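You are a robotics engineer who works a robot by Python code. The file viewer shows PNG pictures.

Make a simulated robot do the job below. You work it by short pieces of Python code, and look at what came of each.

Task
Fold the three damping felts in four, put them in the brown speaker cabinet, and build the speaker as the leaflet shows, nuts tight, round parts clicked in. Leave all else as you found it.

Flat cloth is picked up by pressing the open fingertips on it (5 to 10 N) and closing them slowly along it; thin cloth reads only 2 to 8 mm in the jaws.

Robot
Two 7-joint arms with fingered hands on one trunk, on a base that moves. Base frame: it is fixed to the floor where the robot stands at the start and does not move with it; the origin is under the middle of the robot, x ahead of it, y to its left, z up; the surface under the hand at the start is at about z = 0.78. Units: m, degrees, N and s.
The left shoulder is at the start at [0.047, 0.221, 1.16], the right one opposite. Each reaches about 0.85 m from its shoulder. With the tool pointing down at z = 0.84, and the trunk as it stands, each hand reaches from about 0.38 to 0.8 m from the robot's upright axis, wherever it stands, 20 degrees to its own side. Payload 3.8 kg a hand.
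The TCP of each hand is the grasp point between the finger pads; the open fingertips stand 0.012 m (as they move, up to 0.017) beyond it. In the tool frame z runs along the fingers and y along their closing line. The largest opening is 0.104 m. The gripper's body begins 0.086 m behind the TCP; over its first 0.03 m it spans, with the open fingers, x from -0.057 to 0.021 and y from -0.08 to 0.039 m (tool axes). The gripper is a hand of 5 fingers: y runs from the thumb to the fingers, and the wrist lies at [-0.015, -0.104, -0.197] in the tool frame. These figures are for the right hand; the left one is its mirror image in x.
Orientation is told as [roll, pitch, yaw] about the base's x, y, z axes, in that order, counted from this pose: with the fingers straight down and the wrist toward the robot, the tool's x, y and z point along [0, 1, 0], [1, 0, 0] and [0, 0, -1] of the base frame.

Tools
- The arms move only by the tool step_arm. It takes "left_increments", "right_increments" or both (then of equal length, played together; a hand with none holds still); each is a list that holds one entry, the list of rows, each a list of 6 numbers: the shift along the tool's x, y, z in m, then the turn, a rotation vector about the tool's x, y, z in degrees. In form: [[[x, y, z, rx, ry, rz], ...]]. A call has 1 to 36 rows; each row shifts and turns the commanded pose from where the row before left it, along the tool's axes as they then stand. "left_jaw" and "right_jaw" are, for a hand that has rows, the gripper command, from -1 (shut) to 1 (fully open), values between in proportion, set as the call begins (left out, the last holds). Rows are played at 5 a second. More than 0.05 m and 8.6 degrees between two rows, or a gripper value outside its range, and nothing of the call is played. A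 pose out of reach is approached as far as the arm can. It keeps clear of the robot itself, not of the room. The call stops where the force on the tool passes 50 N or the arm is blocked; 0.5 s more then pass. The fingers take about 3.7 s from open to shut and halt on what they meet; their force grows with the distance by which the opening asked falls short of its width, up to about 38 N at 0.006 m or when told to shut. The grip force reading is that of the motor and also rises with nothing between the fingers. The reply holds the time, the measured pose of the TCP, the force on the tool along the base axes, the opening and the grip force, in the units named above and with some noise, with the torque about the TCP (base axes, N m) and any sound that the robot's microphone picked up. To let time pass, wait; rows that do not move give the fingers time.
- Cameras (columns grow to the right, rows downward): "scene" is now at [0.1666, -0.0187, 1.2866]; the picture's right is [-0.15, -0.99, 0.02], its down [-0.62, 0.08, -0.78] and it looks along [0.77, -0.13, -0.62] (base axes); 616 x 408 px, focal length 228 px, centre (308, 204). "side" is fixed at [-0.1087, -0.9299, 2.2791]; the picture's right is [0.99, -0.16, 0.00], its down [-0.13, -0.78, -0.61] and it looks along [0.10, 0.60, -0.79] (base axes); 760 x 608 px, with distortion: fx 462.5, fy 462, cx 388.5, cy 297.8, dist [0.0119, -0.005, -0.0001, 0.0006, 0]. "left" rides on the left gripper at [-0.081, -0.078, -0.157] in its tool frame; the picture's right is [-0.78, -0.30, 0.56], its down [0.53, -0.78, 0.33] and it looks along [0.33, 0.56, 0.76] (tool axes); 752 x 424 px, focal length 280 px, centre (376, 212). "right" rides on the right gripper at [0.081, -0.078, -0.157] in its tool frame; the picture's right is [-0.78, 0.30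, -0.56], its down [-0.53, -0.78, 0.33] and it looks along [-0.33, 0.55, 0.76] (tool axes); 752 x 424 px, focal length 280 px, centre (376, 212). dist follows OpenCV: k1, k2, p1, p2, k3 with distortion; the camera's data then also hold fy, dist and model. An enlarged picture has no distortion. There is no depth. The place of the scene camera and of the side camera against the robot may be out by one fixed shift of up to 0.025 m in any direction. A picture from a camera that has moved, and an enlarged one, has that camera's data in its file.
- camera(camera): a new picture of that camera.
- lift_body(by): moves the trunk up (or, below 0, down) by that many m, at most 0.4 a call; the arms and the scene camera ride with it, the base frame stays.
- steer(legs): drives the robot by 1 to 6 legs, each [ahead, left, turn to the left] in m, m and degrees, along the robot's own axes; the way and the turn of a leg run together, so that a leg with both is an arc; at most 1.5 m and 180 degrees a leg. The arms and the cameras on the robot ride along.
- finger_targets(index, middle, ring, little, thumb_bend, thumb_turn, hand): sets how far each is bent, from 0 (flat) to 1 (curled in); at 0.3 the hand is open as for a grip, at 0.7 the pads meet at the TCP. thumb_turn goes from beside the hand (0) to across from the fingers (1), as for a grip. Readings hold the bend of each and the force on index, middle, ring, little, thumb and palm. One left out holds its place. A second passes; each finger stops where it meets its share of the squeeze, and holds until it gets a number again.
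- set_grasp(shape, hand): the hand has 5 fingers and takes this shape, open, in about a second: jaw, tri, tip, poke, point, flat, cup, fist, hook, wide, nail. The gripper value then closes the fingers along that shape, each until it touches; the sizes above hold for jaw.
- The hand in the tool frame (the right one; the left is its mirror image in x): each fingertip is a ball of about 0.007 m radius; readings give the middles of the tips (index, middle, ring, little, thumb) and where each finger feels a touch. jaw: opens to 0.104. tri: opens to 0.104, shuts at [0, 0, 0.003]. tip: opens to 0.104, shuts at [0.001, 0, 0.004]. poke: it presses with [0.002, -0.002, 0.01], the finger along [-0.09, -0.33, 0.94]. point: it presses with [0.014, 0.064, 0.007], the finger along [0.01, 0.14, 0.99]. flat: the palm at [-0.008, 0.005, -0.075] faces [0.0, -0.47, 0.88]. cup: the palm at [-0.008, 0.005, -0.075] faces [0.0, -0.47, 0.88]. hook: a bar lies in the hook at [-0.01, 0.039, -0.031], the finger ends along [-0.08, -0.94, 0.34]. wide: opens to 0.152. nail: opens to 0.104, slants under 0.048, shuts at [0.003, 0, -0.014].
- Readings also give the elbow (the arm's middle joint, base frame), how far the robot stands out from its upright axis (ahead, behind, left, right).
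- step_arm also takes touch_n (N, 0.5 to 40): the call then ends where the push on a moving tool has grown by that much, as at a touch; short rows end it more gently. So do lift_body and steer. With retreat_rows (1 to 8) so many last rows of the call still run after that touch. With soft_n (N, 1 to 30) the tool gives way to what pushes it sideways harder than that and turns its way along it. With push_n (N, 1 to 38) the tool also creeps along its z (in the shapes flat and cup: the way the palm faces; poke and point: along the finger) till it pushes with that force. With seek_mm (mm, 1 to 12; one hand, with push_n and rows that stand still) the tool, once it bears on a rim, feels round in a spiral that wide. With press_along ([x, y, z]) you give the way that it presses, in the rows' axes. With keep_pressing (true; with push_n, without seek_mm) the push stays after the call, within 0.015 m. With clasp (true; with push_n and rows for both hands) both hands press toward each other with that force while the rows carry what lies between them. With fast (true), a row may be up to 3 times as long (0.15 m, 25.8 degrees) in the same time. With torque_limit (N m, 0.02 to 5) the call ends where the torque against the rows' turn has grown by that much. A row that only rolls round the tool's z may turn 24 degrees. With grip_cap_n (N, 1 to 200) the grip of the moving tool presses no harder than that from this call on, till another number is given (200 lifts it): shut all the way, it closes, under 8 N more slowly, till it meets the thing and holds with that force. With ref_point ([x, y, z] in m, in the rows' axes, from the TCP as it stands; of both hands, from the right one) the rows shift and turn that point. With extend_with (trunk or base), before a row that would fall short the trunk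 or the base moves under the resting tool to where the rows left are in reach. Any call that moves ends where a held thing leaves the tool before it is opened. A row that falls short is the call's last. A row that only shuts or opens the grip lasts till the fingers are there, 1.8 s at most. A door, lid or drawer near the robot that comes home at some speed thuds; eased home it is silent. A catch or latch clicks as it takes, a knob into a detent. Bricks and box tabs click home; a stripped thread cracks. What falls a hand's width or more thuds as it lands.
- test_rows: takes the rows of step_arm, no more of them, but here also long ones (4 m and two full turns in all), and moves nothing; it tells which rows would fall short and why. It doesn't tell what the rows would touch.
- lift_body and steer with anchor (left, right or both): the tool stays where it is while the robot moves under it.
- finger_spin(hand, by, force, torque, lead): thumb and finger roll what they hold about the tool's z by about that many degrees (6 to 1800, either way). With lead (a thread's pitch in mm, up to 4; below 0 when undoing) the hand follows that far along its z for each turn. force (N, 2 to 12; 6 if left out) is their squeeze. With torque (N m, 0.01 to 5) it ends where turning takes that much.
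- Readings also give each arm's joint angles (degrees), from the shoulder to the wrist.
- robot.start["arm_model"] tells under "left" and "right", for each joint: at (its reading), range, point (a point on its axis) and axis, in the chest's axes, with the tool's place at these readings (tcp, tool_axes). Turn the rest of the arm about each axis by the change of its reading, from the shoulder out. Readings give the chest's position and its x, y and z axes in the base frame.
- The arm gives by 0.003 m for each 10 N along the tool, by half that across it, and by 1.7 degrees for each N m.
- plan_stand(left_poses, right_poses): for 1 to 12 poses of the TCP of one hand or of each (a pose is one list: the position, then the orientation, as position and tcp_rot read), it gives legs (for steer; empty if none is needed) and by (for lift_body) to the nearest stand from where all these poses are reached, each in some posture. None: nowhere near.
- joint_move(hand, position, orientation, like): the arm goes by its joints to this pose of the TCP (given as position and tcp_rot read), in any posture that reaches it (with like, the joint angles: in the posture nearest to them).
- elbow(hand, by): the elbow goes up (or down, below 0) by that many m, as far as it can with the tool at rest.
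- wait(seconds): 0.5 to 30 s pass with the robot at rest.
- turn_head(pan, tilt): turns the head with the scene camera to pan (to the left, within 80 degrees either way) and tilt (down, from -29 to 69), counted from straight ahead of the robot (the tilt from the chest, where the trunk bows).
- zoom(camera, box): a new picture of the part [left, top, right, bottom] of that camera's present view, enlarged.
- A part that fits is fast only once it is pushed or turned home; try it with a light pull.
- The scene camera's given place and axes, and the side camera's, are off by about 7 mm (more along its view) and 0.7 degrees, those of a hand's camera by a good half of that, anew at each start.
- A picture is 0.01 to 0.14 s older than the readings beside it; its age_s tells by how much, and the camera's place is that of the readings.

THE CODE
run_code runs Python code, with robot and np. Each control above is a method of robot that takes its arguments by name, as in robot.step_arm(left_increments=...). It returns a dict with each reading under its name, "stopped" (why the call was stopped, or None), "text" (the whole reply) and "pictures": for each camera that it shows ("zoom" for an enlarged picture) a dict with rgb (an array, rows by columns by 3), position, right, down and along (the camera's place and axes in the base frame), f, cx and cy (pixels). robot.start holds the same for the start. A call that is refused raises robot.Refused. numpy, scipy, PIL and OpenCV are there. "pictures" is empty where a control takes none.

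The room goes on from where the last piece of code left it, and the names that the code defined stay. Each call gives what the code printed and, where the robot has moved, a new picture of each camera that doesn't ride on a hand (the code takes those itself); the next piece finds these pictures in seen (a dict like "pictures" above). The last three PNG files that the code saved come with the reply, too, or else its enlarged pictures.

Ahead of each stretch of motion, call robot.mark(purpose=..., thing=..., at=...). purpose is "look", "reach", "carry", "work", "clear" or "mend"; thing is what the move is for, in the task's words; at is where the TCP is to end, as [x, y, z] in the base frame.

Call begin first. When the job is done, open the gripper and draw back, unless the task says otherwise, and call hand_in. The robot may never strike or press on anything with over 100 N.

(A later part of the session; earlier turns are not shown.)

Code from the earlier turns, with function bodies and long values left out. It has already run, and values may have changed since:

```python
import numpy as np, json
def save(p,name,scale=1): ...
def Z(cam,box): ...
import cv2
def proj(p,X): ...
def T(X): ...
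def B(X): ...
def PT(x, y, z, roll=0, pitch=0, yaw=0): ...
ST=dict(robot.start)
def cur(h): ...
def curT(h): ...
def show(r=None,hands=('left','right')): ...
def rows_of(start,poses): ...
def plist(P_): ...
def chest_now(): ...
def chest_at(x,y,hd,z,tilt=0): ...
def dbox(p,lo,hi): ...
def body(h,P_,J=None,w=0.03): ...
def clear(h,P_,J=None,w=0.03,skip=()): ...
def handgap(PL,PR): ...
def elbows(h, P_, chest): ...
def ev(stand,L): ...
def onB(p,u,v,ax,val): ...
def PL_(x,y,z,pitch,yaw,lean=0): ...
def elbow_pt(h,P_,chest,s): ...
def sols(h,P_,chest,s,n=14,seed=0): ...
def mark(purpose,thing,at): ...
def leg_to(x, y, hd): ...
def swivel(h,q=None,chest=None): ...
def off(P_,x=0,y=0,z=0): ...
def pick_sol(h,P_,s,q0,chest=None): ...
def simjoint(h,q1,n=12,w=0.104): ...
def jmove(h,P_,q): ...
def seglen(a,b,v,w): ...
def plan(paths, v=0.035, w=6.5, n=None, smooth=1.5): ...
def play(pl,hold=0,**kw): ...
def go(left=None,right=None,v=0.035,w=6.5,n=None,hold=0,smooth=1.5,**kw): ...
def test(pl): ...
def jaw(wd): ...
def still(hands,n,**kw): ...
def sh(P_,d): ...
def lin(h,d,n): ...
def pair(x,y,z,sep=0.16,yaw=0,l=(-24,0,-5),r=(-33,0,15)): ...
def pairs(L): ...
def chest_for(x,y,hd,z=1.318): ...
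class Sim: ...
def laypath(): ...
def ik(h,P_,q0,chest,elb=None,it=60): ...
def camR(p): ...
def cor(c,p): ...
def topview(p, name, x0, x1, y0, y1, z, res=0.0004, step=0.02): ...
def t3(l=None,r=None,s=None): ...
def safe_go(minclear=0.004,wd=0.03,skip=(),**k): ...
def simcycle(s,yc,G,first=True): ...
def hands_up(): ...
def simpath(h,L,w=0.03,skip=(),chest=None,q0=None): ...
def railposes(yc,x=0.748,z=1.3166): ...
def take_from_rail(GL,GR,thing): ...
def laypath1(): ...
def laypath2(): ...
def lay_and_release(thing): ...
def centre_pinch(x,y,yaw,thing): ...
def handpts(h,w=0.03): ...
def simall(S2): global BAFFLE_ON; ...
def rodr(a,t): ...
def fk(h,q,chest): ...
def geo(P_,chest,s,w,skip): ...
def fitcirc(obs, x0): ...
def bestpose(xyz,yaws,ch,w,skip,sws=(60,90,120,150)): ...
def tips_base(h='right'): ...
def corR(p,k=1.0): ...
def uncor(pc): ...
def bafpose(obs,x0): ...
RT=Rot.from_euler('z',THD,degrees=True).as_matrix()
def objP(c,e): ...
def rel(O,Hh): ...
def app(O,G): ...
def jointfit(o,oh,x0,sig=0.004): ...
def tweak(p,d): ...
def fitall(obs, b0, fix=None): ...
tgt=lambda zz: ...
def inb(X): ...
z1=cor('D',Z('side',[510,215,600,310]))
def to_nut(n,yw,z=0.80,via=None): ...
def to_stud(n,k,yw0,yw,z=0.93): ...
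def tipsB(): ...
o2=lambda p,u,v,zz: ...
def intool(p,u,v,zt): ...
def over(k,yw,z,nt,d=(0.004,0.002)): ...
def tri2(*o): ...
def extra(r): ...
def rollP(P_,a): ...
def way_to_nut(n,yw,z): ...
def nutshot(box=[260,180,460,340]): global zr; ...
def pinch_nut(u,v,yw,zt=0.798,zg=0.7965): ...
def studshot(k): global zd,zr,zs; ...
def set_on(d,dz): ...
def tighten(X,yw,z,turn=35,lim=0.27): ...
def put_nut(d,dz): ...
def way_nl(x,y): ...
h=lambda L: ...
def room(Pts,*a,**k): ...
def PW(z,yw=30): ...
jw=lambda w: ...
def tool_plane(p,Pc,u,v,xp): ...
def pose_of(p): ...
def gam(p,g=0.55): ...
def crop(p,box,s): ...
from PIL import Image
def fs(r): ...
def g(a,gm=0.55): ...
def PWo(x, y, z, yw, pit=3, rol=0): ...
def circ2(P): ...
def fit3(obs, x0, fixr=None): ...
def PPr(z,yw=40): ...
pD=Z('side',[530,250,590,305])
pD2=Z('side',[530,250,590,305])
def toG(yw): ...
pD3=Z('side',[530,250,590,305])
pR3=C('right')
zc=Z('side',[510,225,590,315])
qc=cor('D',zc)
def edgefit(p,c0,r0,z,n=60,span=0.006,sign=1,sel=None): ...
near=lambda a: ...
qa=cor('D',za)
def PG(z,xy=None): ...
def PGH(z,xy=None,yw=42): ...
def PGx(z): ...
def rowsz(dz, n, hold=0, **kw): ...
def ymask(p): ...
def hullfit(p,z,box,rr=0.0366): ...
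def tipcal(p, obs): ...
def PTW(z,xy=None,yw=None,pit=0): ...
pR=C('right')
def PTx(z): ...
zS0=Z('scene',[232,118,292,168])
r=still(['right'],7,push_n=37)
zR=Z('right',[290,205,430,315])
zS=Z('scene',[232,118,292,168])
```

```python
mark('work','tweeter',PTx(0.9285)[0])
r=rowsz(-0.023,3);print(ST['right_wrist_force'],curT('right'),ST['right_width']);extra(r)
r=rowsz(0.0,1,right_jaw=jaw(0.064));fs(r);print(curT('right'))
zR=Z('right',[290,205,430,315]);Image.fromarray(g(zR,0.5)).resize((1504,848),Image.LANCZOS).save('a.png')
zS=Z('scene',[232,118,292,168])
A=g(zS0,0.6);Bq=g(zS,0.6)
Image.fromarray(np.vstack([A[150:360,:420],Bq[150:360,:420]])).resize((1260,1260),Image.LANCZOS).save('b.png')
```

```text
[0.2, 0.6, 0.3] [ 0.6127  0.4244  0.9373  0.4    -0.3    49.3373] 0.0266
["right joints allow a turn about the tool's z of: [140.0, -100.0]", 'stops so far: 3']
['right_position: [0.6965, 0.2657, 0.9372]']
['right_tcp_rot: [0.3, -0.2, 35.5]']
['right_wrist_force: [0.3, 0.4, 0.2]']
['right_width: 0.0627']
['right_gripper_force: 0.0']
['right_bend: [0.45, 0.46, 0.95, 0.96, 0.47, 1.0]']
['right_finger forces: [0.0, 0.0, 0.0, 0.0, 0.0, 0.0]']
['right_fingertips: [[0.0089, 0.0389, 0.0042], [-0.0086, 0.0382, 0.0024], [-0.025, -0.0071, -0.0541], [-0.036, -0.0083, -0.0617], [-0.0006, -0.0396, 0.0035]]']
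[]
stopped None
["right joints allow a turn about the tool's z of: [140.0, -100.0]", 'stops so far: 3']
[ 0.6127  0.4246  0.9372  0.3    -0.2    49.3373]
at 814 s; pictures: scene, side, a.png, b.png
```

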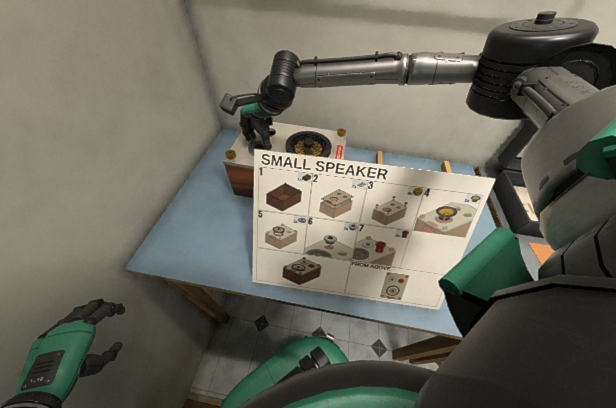

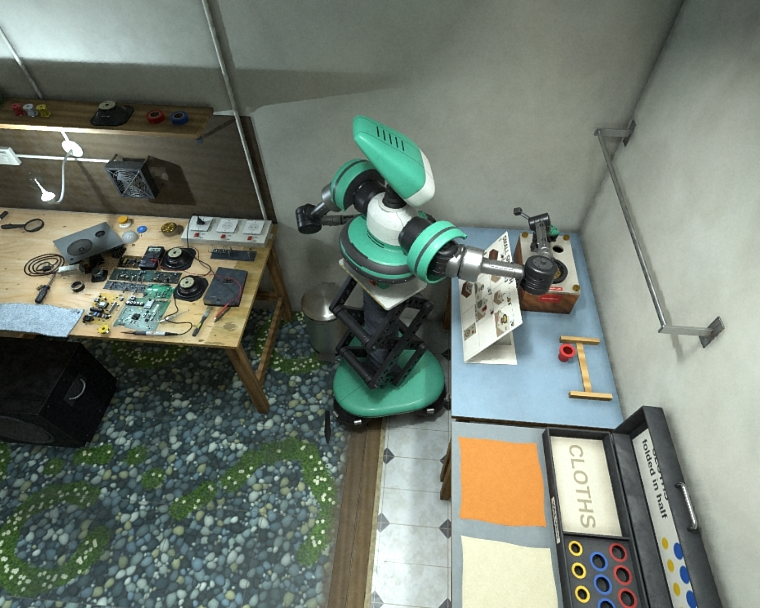

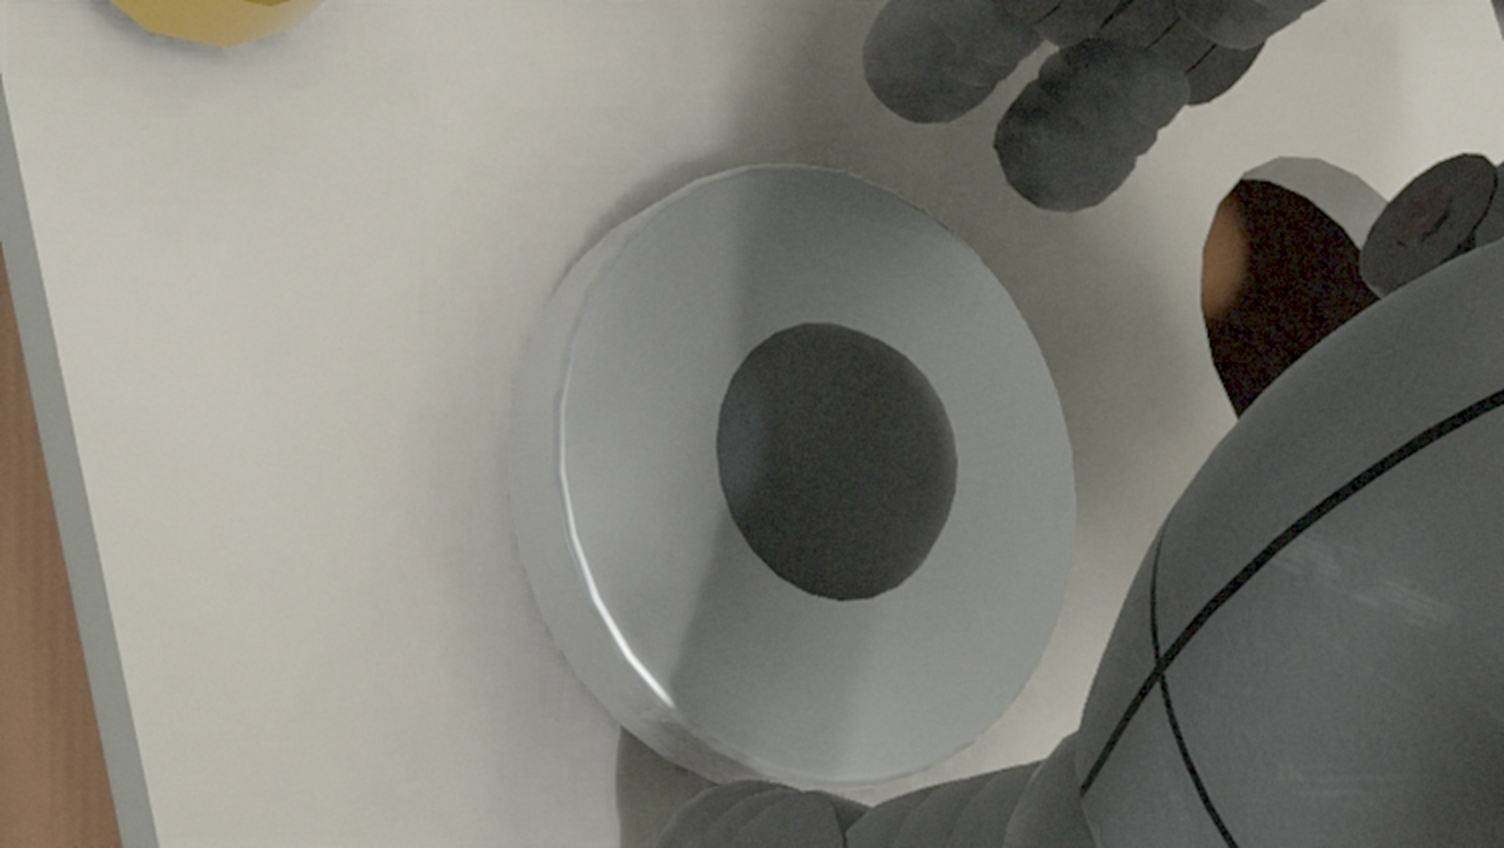

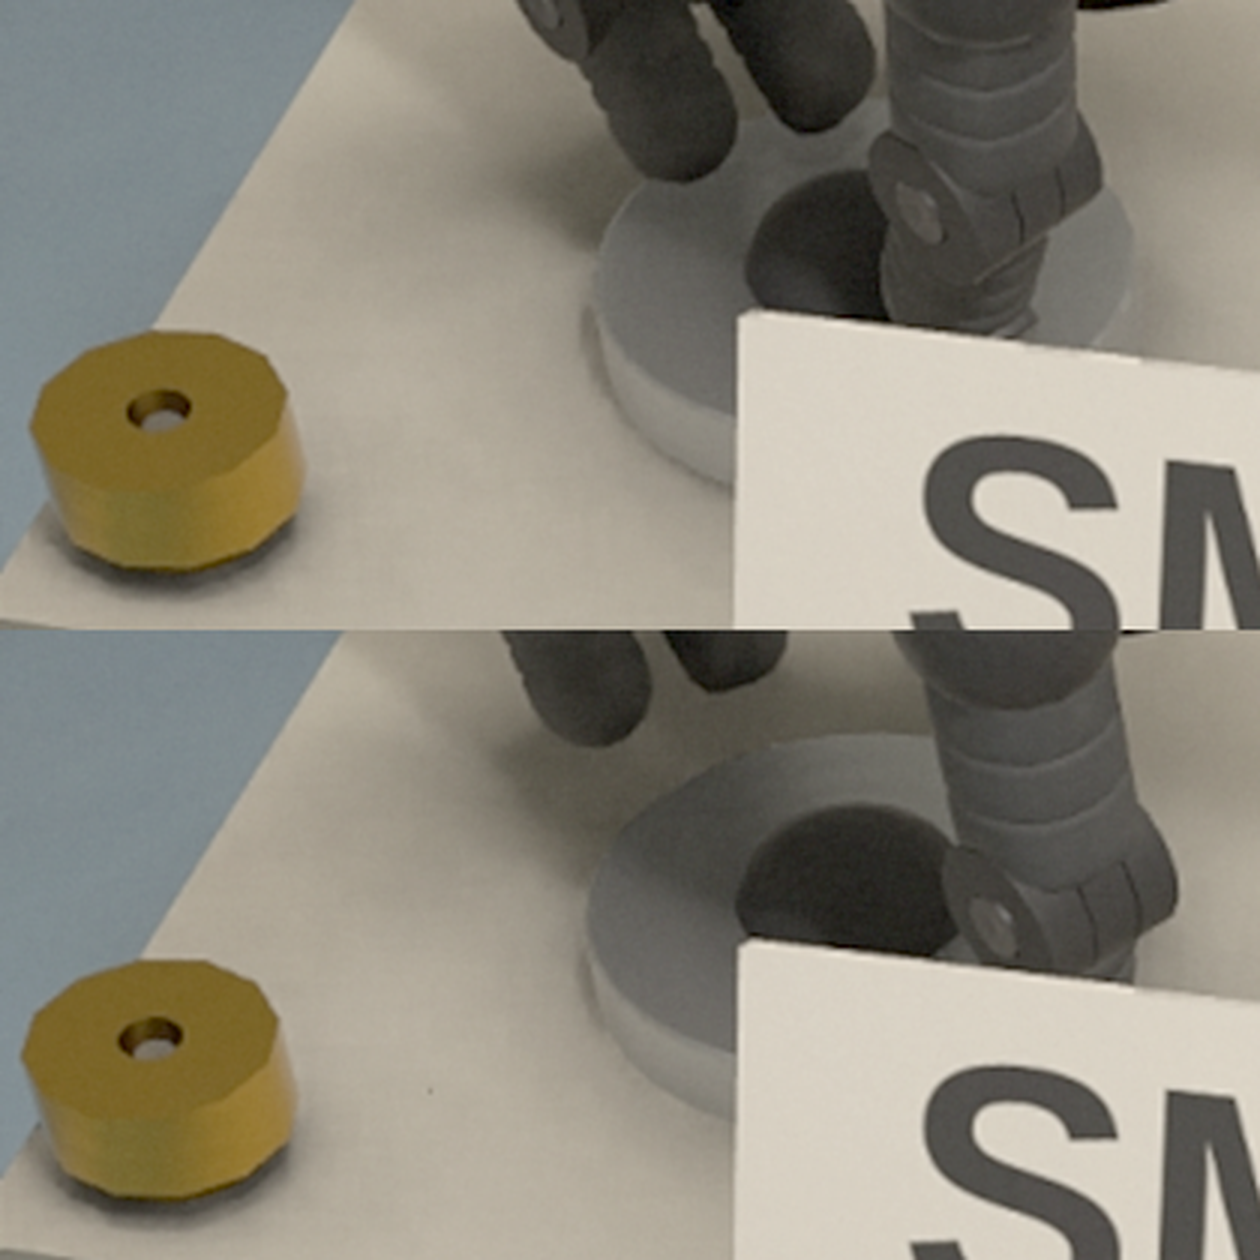

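```python
for nm,p in(('22N',pD),('36N',pD2),('0N after',pD3),('later',zc)):
    q_=cor('D',p)
    a=edgefit(q_,(0.6436,0.2897),0.0535,0.9225,sel=lambda a:265<a<325,span=0.003,n=240)
    # radial offsets against a fixed circle, and the label as a reference for the baffle
    im=np.asarray(p['rgb']).astype(np.float32)
    def prof(P0,P1,ch):
        t=np.linspace(0,1,241)[:,None];X=np.c_[np.array(P0)*(1-t)+np.array(P1)*t,np.full(241,0.9225)]
        uv=proj(q_,X@RT.T).astype(np.float32);v=cv2.remap(ch,uv[None,:,0]-0.5,uv[None,:,1]-0.5,cv2.INTER_CUBIC)[0]
        d=np.abs(np.gradient(np.convolve(np.pad(v,5,'edge'),np.ones(11)/11,'valid')));i=np.argmax(d);w=d[max(i-15,0):i+16]**2
        return (np.arange(max(i-15,0),max(i-15,0)+len(w))*w).sum()/w.sum()/240*np.linalg.norm(np.array(P1)-P0)
    gch=im[...,1].copy()
    e=np.mean([prof((x,0.245),(x,0.23),gch) for x in np.arange(0.652,0.668,0.001)])
    l=np.mean([prof((x,0.22),(x,0.208),gch) for x in np.arange(0.652,0.668,0.001)])
    ex=np.mean([prof((0.69,y),(0.705,y),gch) for y in np.arange(0.283,0.296,0.001)])
    lx=np.mean([prof((0.668,y),(0.683,y),gch) for y in np.arange(0.202,0.21,0.001)])
    print(nm,'near edge %.2f label %.2f diff %.2f mm | x edge %.2f label %.2f diff %.2f'%(e*1e3,l*1e3,(e-l)*1e3,ex*1e3,lx*1e3,(ex-lx)*1e3))
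```

```text
22N near edge 8.26 label 10.27 diff -2.02 mm | x edge 6.69 label 3.72 diff 2.96
36N near edge 8.19 label 10.23 diff -2.04 mm | x edge 6.70 label 3.73 diff 2.98
0N after near edge 6.07 label 9.01 diff -2.94 mm | x edge 8.03 label 2.85 diff 5.18
later near edge 5.96 label 9.12 diff -3.16 mm | x edge 8.22 label 4.22 diff 4.00
at 814 s; pictures: none, as the robot has not moved
```

```python
Image.fromarray(np.hstack([g(pD2,0.6),g(pD3,0.6)])).save('a.png')
def shift(p,q,box):
    x0,y0,x1,y1=box;a=np.asarray(p['rgb']).astype(np.float32).mean(2);b=np.asarray(q['rgb']).astype(np.float32).mean(2)
    M=np.eye(2,3,dtype=np.float32);M[0,2]=x0;M[1,2]=y0
    try:
        cc,M=cv2.findTransformECC(a[y0:y1,x0:x1],b,M,cv2.MOTION_TRANSLATION,(3,200,1e-6),None,3)
    except Exception as e: return None
    return np.round([M[0,2]-x0,M[1,2]-y0,cc],2)
for nm,box in dict(nut=(505,372,615,470),label=(330,405,425,462),cablabel=(300,495,425,595),corner=(560,465,630,530),woofer_near=(320,300,445,375),yellow=(300,270,400,335),walledge=(660,100,750,400)).items():
    print(nm,'22->36',shift(pD,pD2,box),'36->0',shift(pD2,pD3,box))
q_=cor('D',pD2);X=B([0.646,0.29,0.9225]);u0=proj(q_,X)
print('px per mm: x',np.round(proj(q_,X+B([0.001,0,0]))-u0,2),'y',np.round(proj(q_,X+B([0,0.001,0]))-u0,2),'z',np.round(proj(q_,X+B([0,0,0.001]))-u0,2))
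```

```text
nut 22->36 [ 0.01 -0.15  1.  ] 36->0 [ 0.4  -0.87  0.99]
label 22->36 [ 0.01 -0.14  1.  ] 36->0 [ 0.62 -0.95  0.88]
cablabel 22->36 [ 0.02 -0.16  0.99] 36->0 [ 0.41 -0.59  0.94]
corner 22->36 [-0.02 -0.1   1.  ] 36->0 [ 0.62 -0.94  1.  ]
woofer_near 22->36 [-0.15 -0.07  1.  ] 36->0 [ 6.23 -7.18  0.88]
yellow 22->36 [-0.17 -0.02  1.  ] 36->0 [  9.78 -11.68   0.8 ]
walledge 22->36 [-0.02 -0.07  1.  ] 36->0 [ 8.42 35.78  0.97]
px per mm: x [2.93 0.17] y [-0.38 -2.16] z [ 0.78 -1.9 ]
at 814 s; pictures: a.png
```

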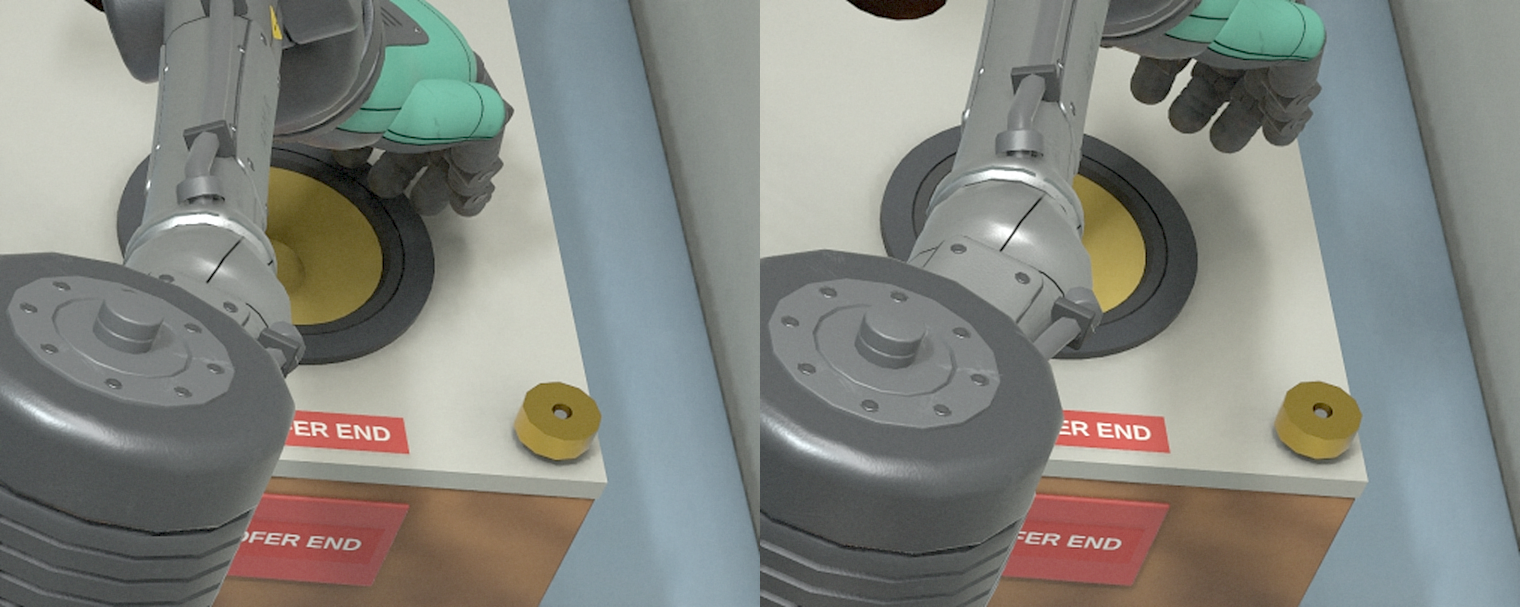

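```python
def labelc(q_,z):
    a=np.asarray(q_['rgb']).astype(float);m=((a[...,0]-a[...,1])>45)&((a[...,0]-a[...,2])>45)&(a[...,1]<0.55*a[...,0])
    return m
for nm,p in(('empty',pR),('woofer',pR3)):
    q_=corR(p);print(nm,'cam',np.round(T(q_['position']),3))
    save(topview(q_,None,0.54,0.76,0.18,0.51,0.915,res=0.0003),nm+'.png')
```

```text
empty cam [0.502 0.41  1.138]
woofer cam [0.534 0.309 1.127]
at 814 s; pictures: empty.png, woofer.png
```

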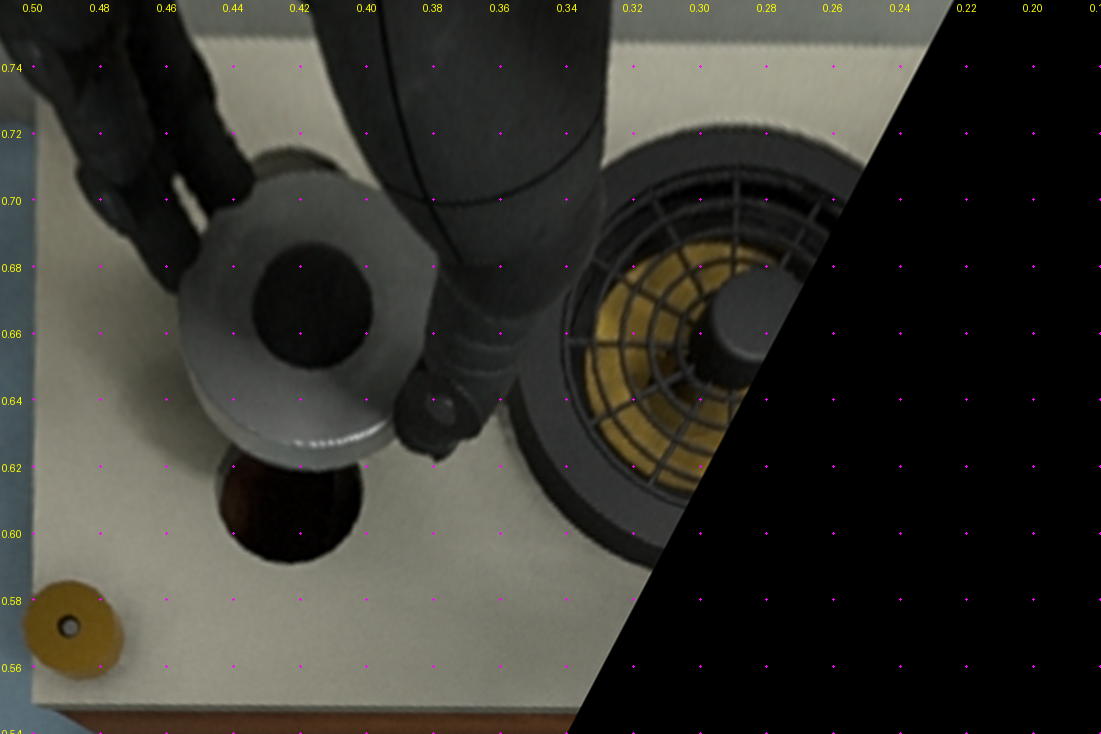

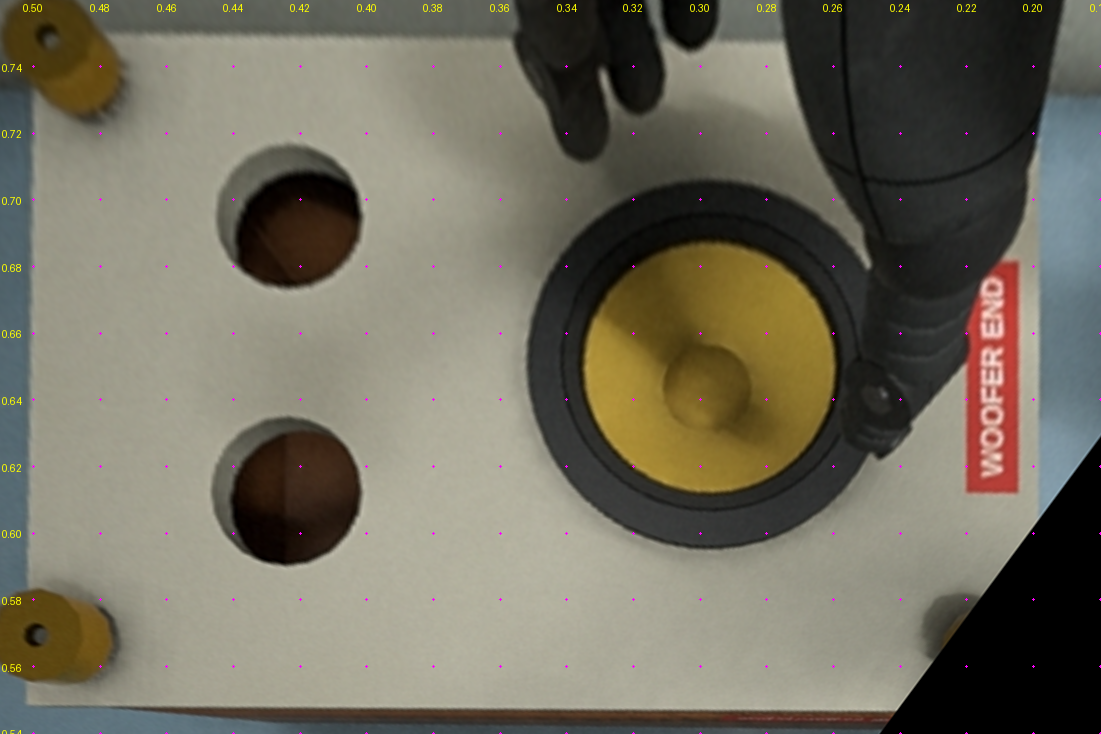

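```python
def edge1(q_,P0,P1,z,ch=1,sign=0):
    im=np.asarray(q_['rgb']).astype(np.float32);im=im[...,ch].copy() if ch is not None else im.mean(2)
    t=np.linspace(0,1,241)[:,None];X=np.c_[np.array(P0)*(1-t)+np.array(P1)*t,np.full(241,z)]
    uv=proj(q_,X@RT.T).astype(np.float32);v=cv2.remap(im,uv[None,:,0]-0.5,uv[None,:,1]-0.5,cv2.INTER_CUBIC)[0]
    d=np.gradient(np.convolve(np.pad(v,5,'edge'),np.ones(11)/11,'valid'));d=np.abs(d) if sign==0 else np.maximum(sign*d,0)
    i=np.argmax(d);k=np.arange(max(i-15,0),min(i+16,241));w=d[k]**2;s=(k*w).sum()/w.sum()/240
    return np.array(P0)*(1-s)+np.array(P1)*s
q1=cor('D',z1)
save(np.vstack([topview(q1,None,0.53,0.76,0.17,0.51,0.9225,res=0.0004),topview(qc,None,0.53,0.76,0.17,0.51,0.9225,res=0.0004)]),'a.png')
for nm,q_ in(('z1',q1),('zc',qc),('za',qa)):
    top=np.mean([edge1(q_,(x,0.222),(x,0.208),0.9225,sign=-1) for x in np.arange(0.635,0.655,0.001)],0)
    rt=np.mean([edge1(q_,(0.685,y),(0.668,y),0.9225,sign=-1) for y in np.arange(0.2,0.208,0.001)],0)
    lf=np.mean([edge1(q_,(0.598,y),(0.612,y),0.9225,sign=-1) for y in np.arange(0.2,0.208,0.001)],0)
    print(nm,'label top y %.4f mid x %.4f len %.4f'%(top[1],(rt[0]+lf[0])/2,rt[0]-lf[0]))
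print('z1 hole near',edgefit(q1,(0.641,0.284),0.046,0.9225,sel=lambda a:190<a<335,n=120,span=0.007))
print('z1 hole far',edgefit(q1,(0.641,0.284),0.046,0.9225,sel=lambda a:a<60 or 190<a,n=120,span=0.004))
print('za hole all',edgefit(qa,(0.6406,0.2833),0.0455,0.9225,n=120,span=0.003))
```

```text
z1 label top y 0.2106 mid x 0.6406 len 0.0654
zc label top y 0.2120 mid x 0.6387 len 0.0694
za label top y 0.2089 mid x 0.6399 len 0.0678
z1 hole near [0.6415 0.2843 0.0445 0.0002]
z1 hole far [0.6415 0.2849 0.0449 0.0002]
za hole all [0.6405 0.2835 0.045  0.0002]
at 814 s; pictures: a.png
```

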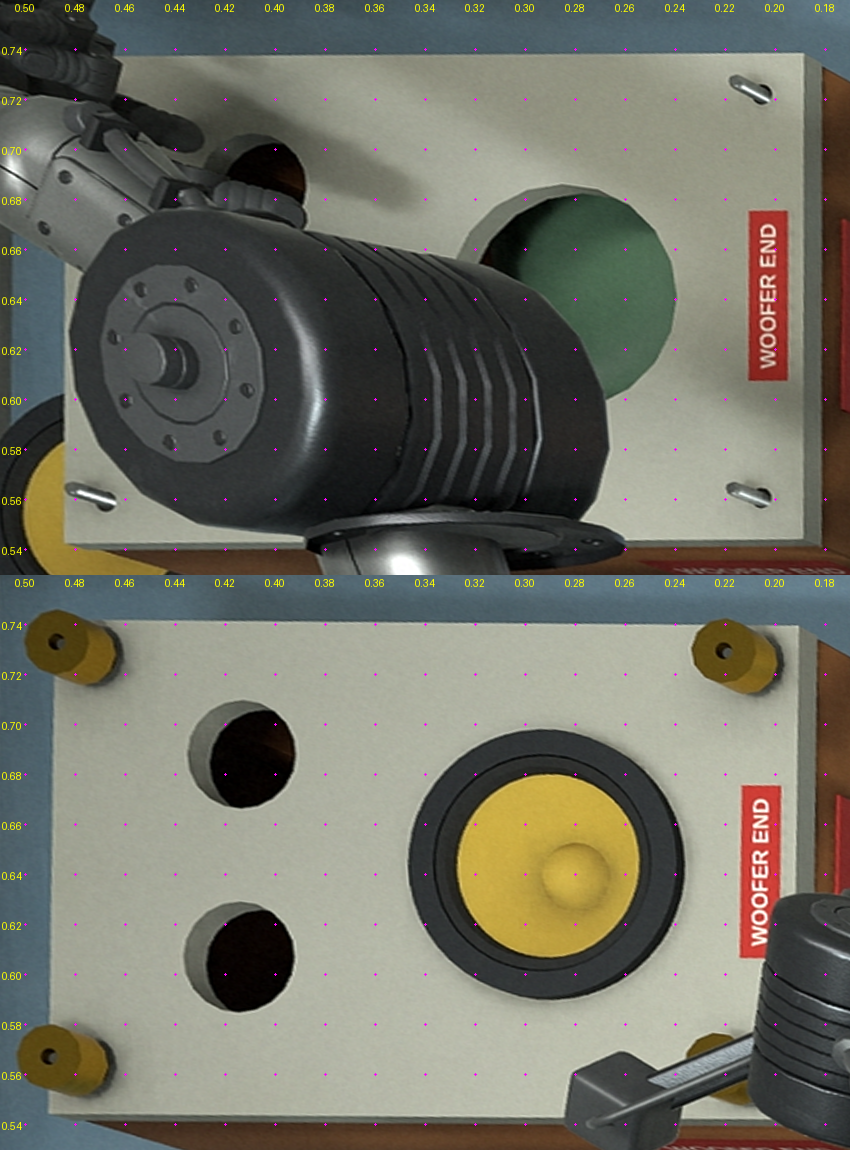

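```python
zSa=Z('scene',[232,118,292,168])
r=rowsz(0.0085,2);print(ST['right_wrist_force'],curT('right'))
r=rowsz(0.0,1,right_jaw=jaw(0.035),grip_cap_n=22);fs(r)
r=rowsz(-0.008,6,touch_n=5);fs(r);print(curT('right'))
zS=Z('scene',[232,118,292,168])
Image.fromarray(np.vstack([g(zSa,0.6)[150:360,:420],g(zS,0.6)[150:360,:420]])).resize((1260,1260),Image.LANCZOS).save('b.png')
```

```text
[0.2, 0.3, 0.3] [ 0.6128  0.4246  0.9286  0.3    -0.2    49.2373]
['right_position: [0.6957, 0.2658, 0.929]']
['right_tcp_rot: [0.3, -0.2, 35.5]']
['right_wrist_force: [-0.8, 0.4, 1.5]']
['right_width: 0.0464']
['right_gripper_force: 22.3']
['right_bend: [0.51, 0.51, 1.0, 1.0, 0.55, 1.0]']
['right_finger forces: [10.3, 9.1, 0.0, 0.0, 20.7, 0.1]']
['right_fingertips: [[0.009, 0.0315, 0.0038], [-0.0096, 0.0316, 0.0031], [-0.0251, -0.0061, -0.0635], [-0.0366, -0.0077, -0.0691], [-0.0003, -0.0317, 0.003]]']
['right_touch: [[0.0071, 0.0267, 0.0038], [-0.0078, 0.0281, 0.0042], -, -, [-0.0007, -0.0268, 0.0051]]']
stopped None
["right joints allow a turn about the tool's z of: [130.0, -100.0]", 'stops so far: 3']
['right_position: [0.6974, 0.2648, 0.935]']
['right_tcp_rot: [0.3, -0.4, 35.3]']
['right_wrist_force: [1.3, -0.6, 3.5]']
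['right_width: 0.0376']
['right_gripper_force: 22.0']
['right_bend: [0.55, 0.53, 1.0, 1.0, 0.55, 1.0]']
['right_finger forces: [9.3, 10.2, 0.1, 0.1, 22.2, 0.0]']
['right_fingertips: [[0.0093, 0.0261, 0.0042], [-0.009, 0.0293, 0.0034], [-0.0254, -0.004, -0.0665], [-0.0362, -0.0048, -0.0708], [0.001, -0.0263, 0.0032]]']
['right_touch: [[0.0058, 0.0277, 0.0107], [-0.0049, 0.0278, 0.011], -, -, [-0.0014, -0.0271, 0.0105]]']
stopped stopped in row 6 (right hand): the force on the tool changed by as much as was asked; the commanded pose now lies on the row's line, as far along as the tool got
["right joints allow a turn about the tool's z of: [130.0, -100.0]", 'stops so far: 3', "stopped in row 6 (right hand): the force on the tool changed by as much as was asked; the commanded pose now lies on the row's line, as far along as the tool got"]
[ 0.6138  0.4239  0.935   0.3    -0.4    49.1373]
at 818 s; pictures: scene, side, b.png
```

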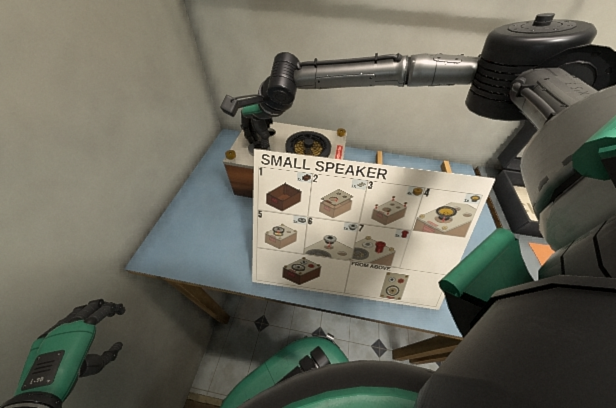

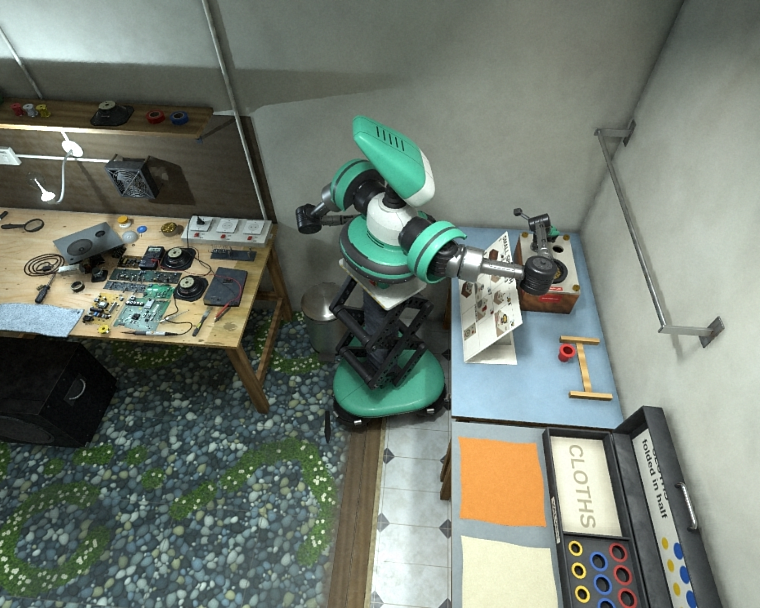

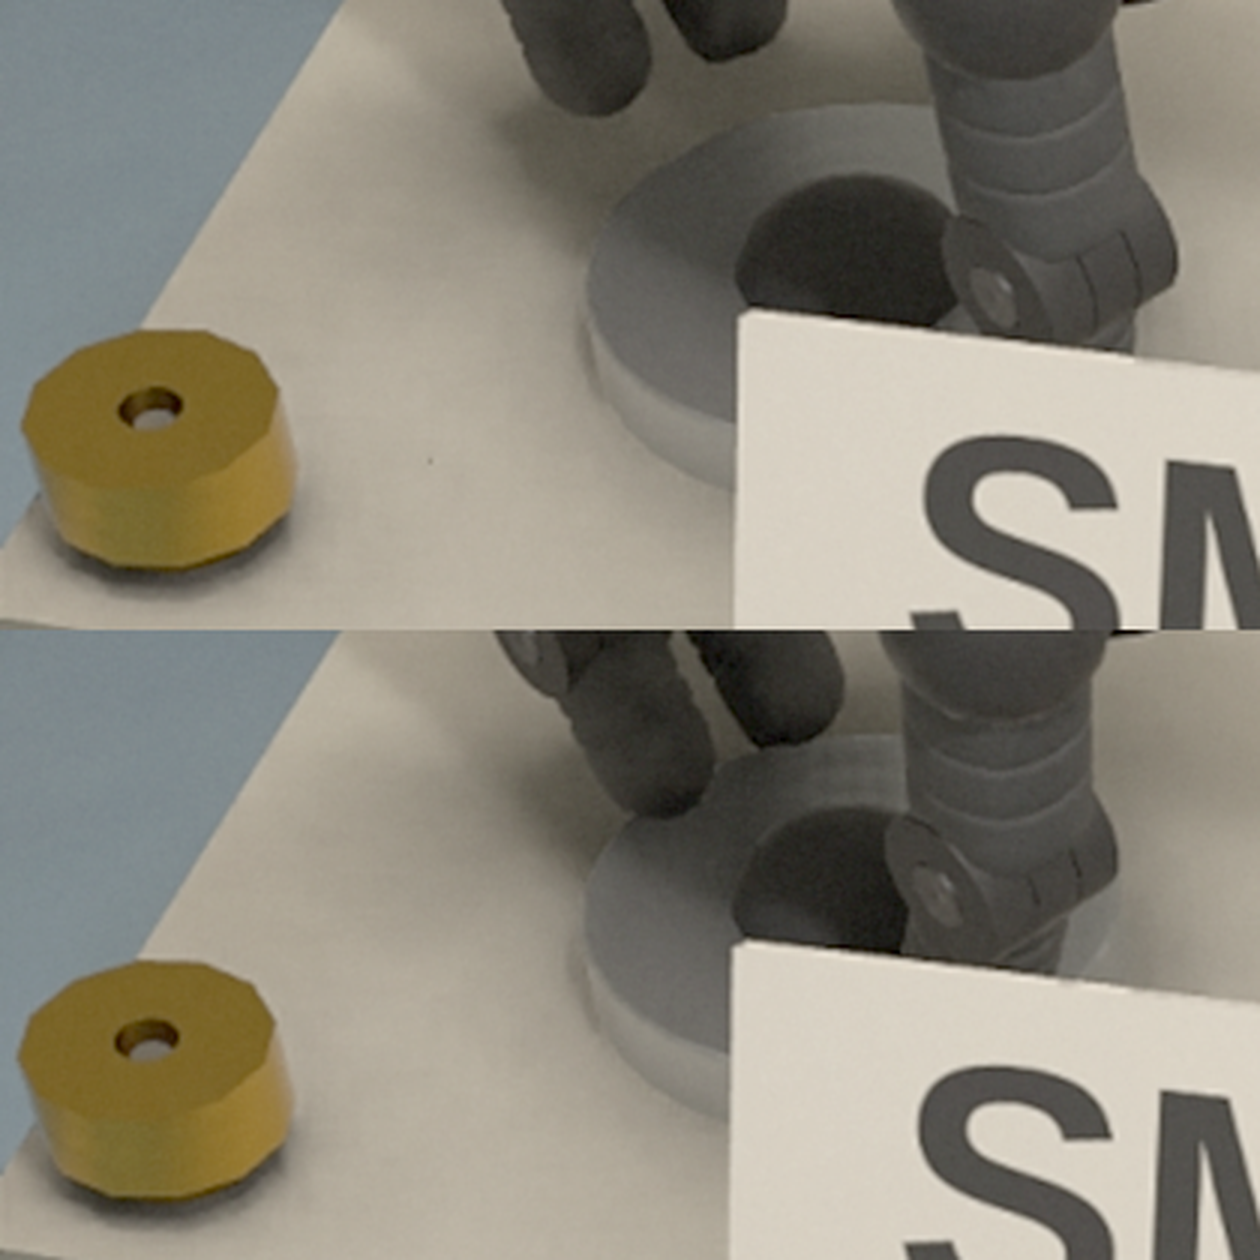

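```python
PO=np.array([0.691,-0.004]);YP=35
def PPO(z,xy=None,yw=None): return off(PT(*(PO if xy is None else xy),z,0,0,YP if yw is None else yw),0.0006,0,0)
c=curT('right')
WP=[PT(c[0],c[1],0.96,0,0,49),PT(0.635,0.36,0.99,0,0,46),PT(0.67,0.16,0.985,0,0,40),PPO(0.92,PO+[0,0.015]),PPO(0.872)]
with Sim() as s:
    s.go('toP',{'right':WP},w=0.075,v=0.03,skip=('cab',));s.go('down',{'right':[PPO(0.838)]},w=0.075,skip=('cab',))
mark('reach','red port',PPO(0.838)[0])
r=safe_go(right=WP,wd=0.075,v=[0.018,0.03,0.035,0.03,0.016],minclear=0.015,skip=('cab',),right_jaw=jaw(0.072),smooth=2);fs(r)
print(curT('right'),ST['right_joint angles'],T(ST['right_elbow']))
zR=Z('right',[280,190,460,340]);Image.fromarray(g(zR,0.6)).resize((1504,848),Image.LANCZOS).save('a.png')
zD=Z('side',[548,328,588,372]);Image.fromarray(g(zD,0.6)).resize((1520,1216),Image.LANCZOS).save('d.png')
```

```text
toP r (0.062, 'leaf', 19) row 0 / 19 err 0.0 [ 101  113 -119   98   88  -31   -7] (101.5, 0.453, 0.016)
   down r (0.053, 'leaf', 25) row 2 / 3 err 0.0002 [ 106  111 -128   94   88  -27   -8] (104.2, 0.465, -0.2)
['right_position: [0.6694, -0.1689, 0.8714]']
['right_tcp_rot: [0.1, 0.4, 21.4]']
['right_wrist_force: [0.3, 0.3, 0.5]']
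['right_width: 0.0718']
['right_gripper_force: 0.0']
['right_bend: [0.42, 0.42, 0.95, 0.96, 0.42, 0.99]']
['right_finger forces: [0.0, 0.1, 0.1, 0.0, 0.0, 0.0]']
['right_fingertips: [[0.0096, 0.0433, 0.0037], [-0.0095, 0.0443, 0.0037], [-0.0246, -0.0076, -0.0548], [-0.0372, -0.0079, -0.0607], [-0.0002, -0.0436, 0.0037]]']
[]
stopped None
["right joints allow a turn about the tool's z of: [0.0, 0.0]", 'stops so far: 3']
[ 0.6904 -0.0039  0.8714  0.1     0.4    35.2373] [89.1, 110.6, -111.1, 97.2, 93.3, -27.6, -7.8] [ 0.34   -0.1973  1.2152]
at 824 s; pictures: scene, side, a.png, d.png
```

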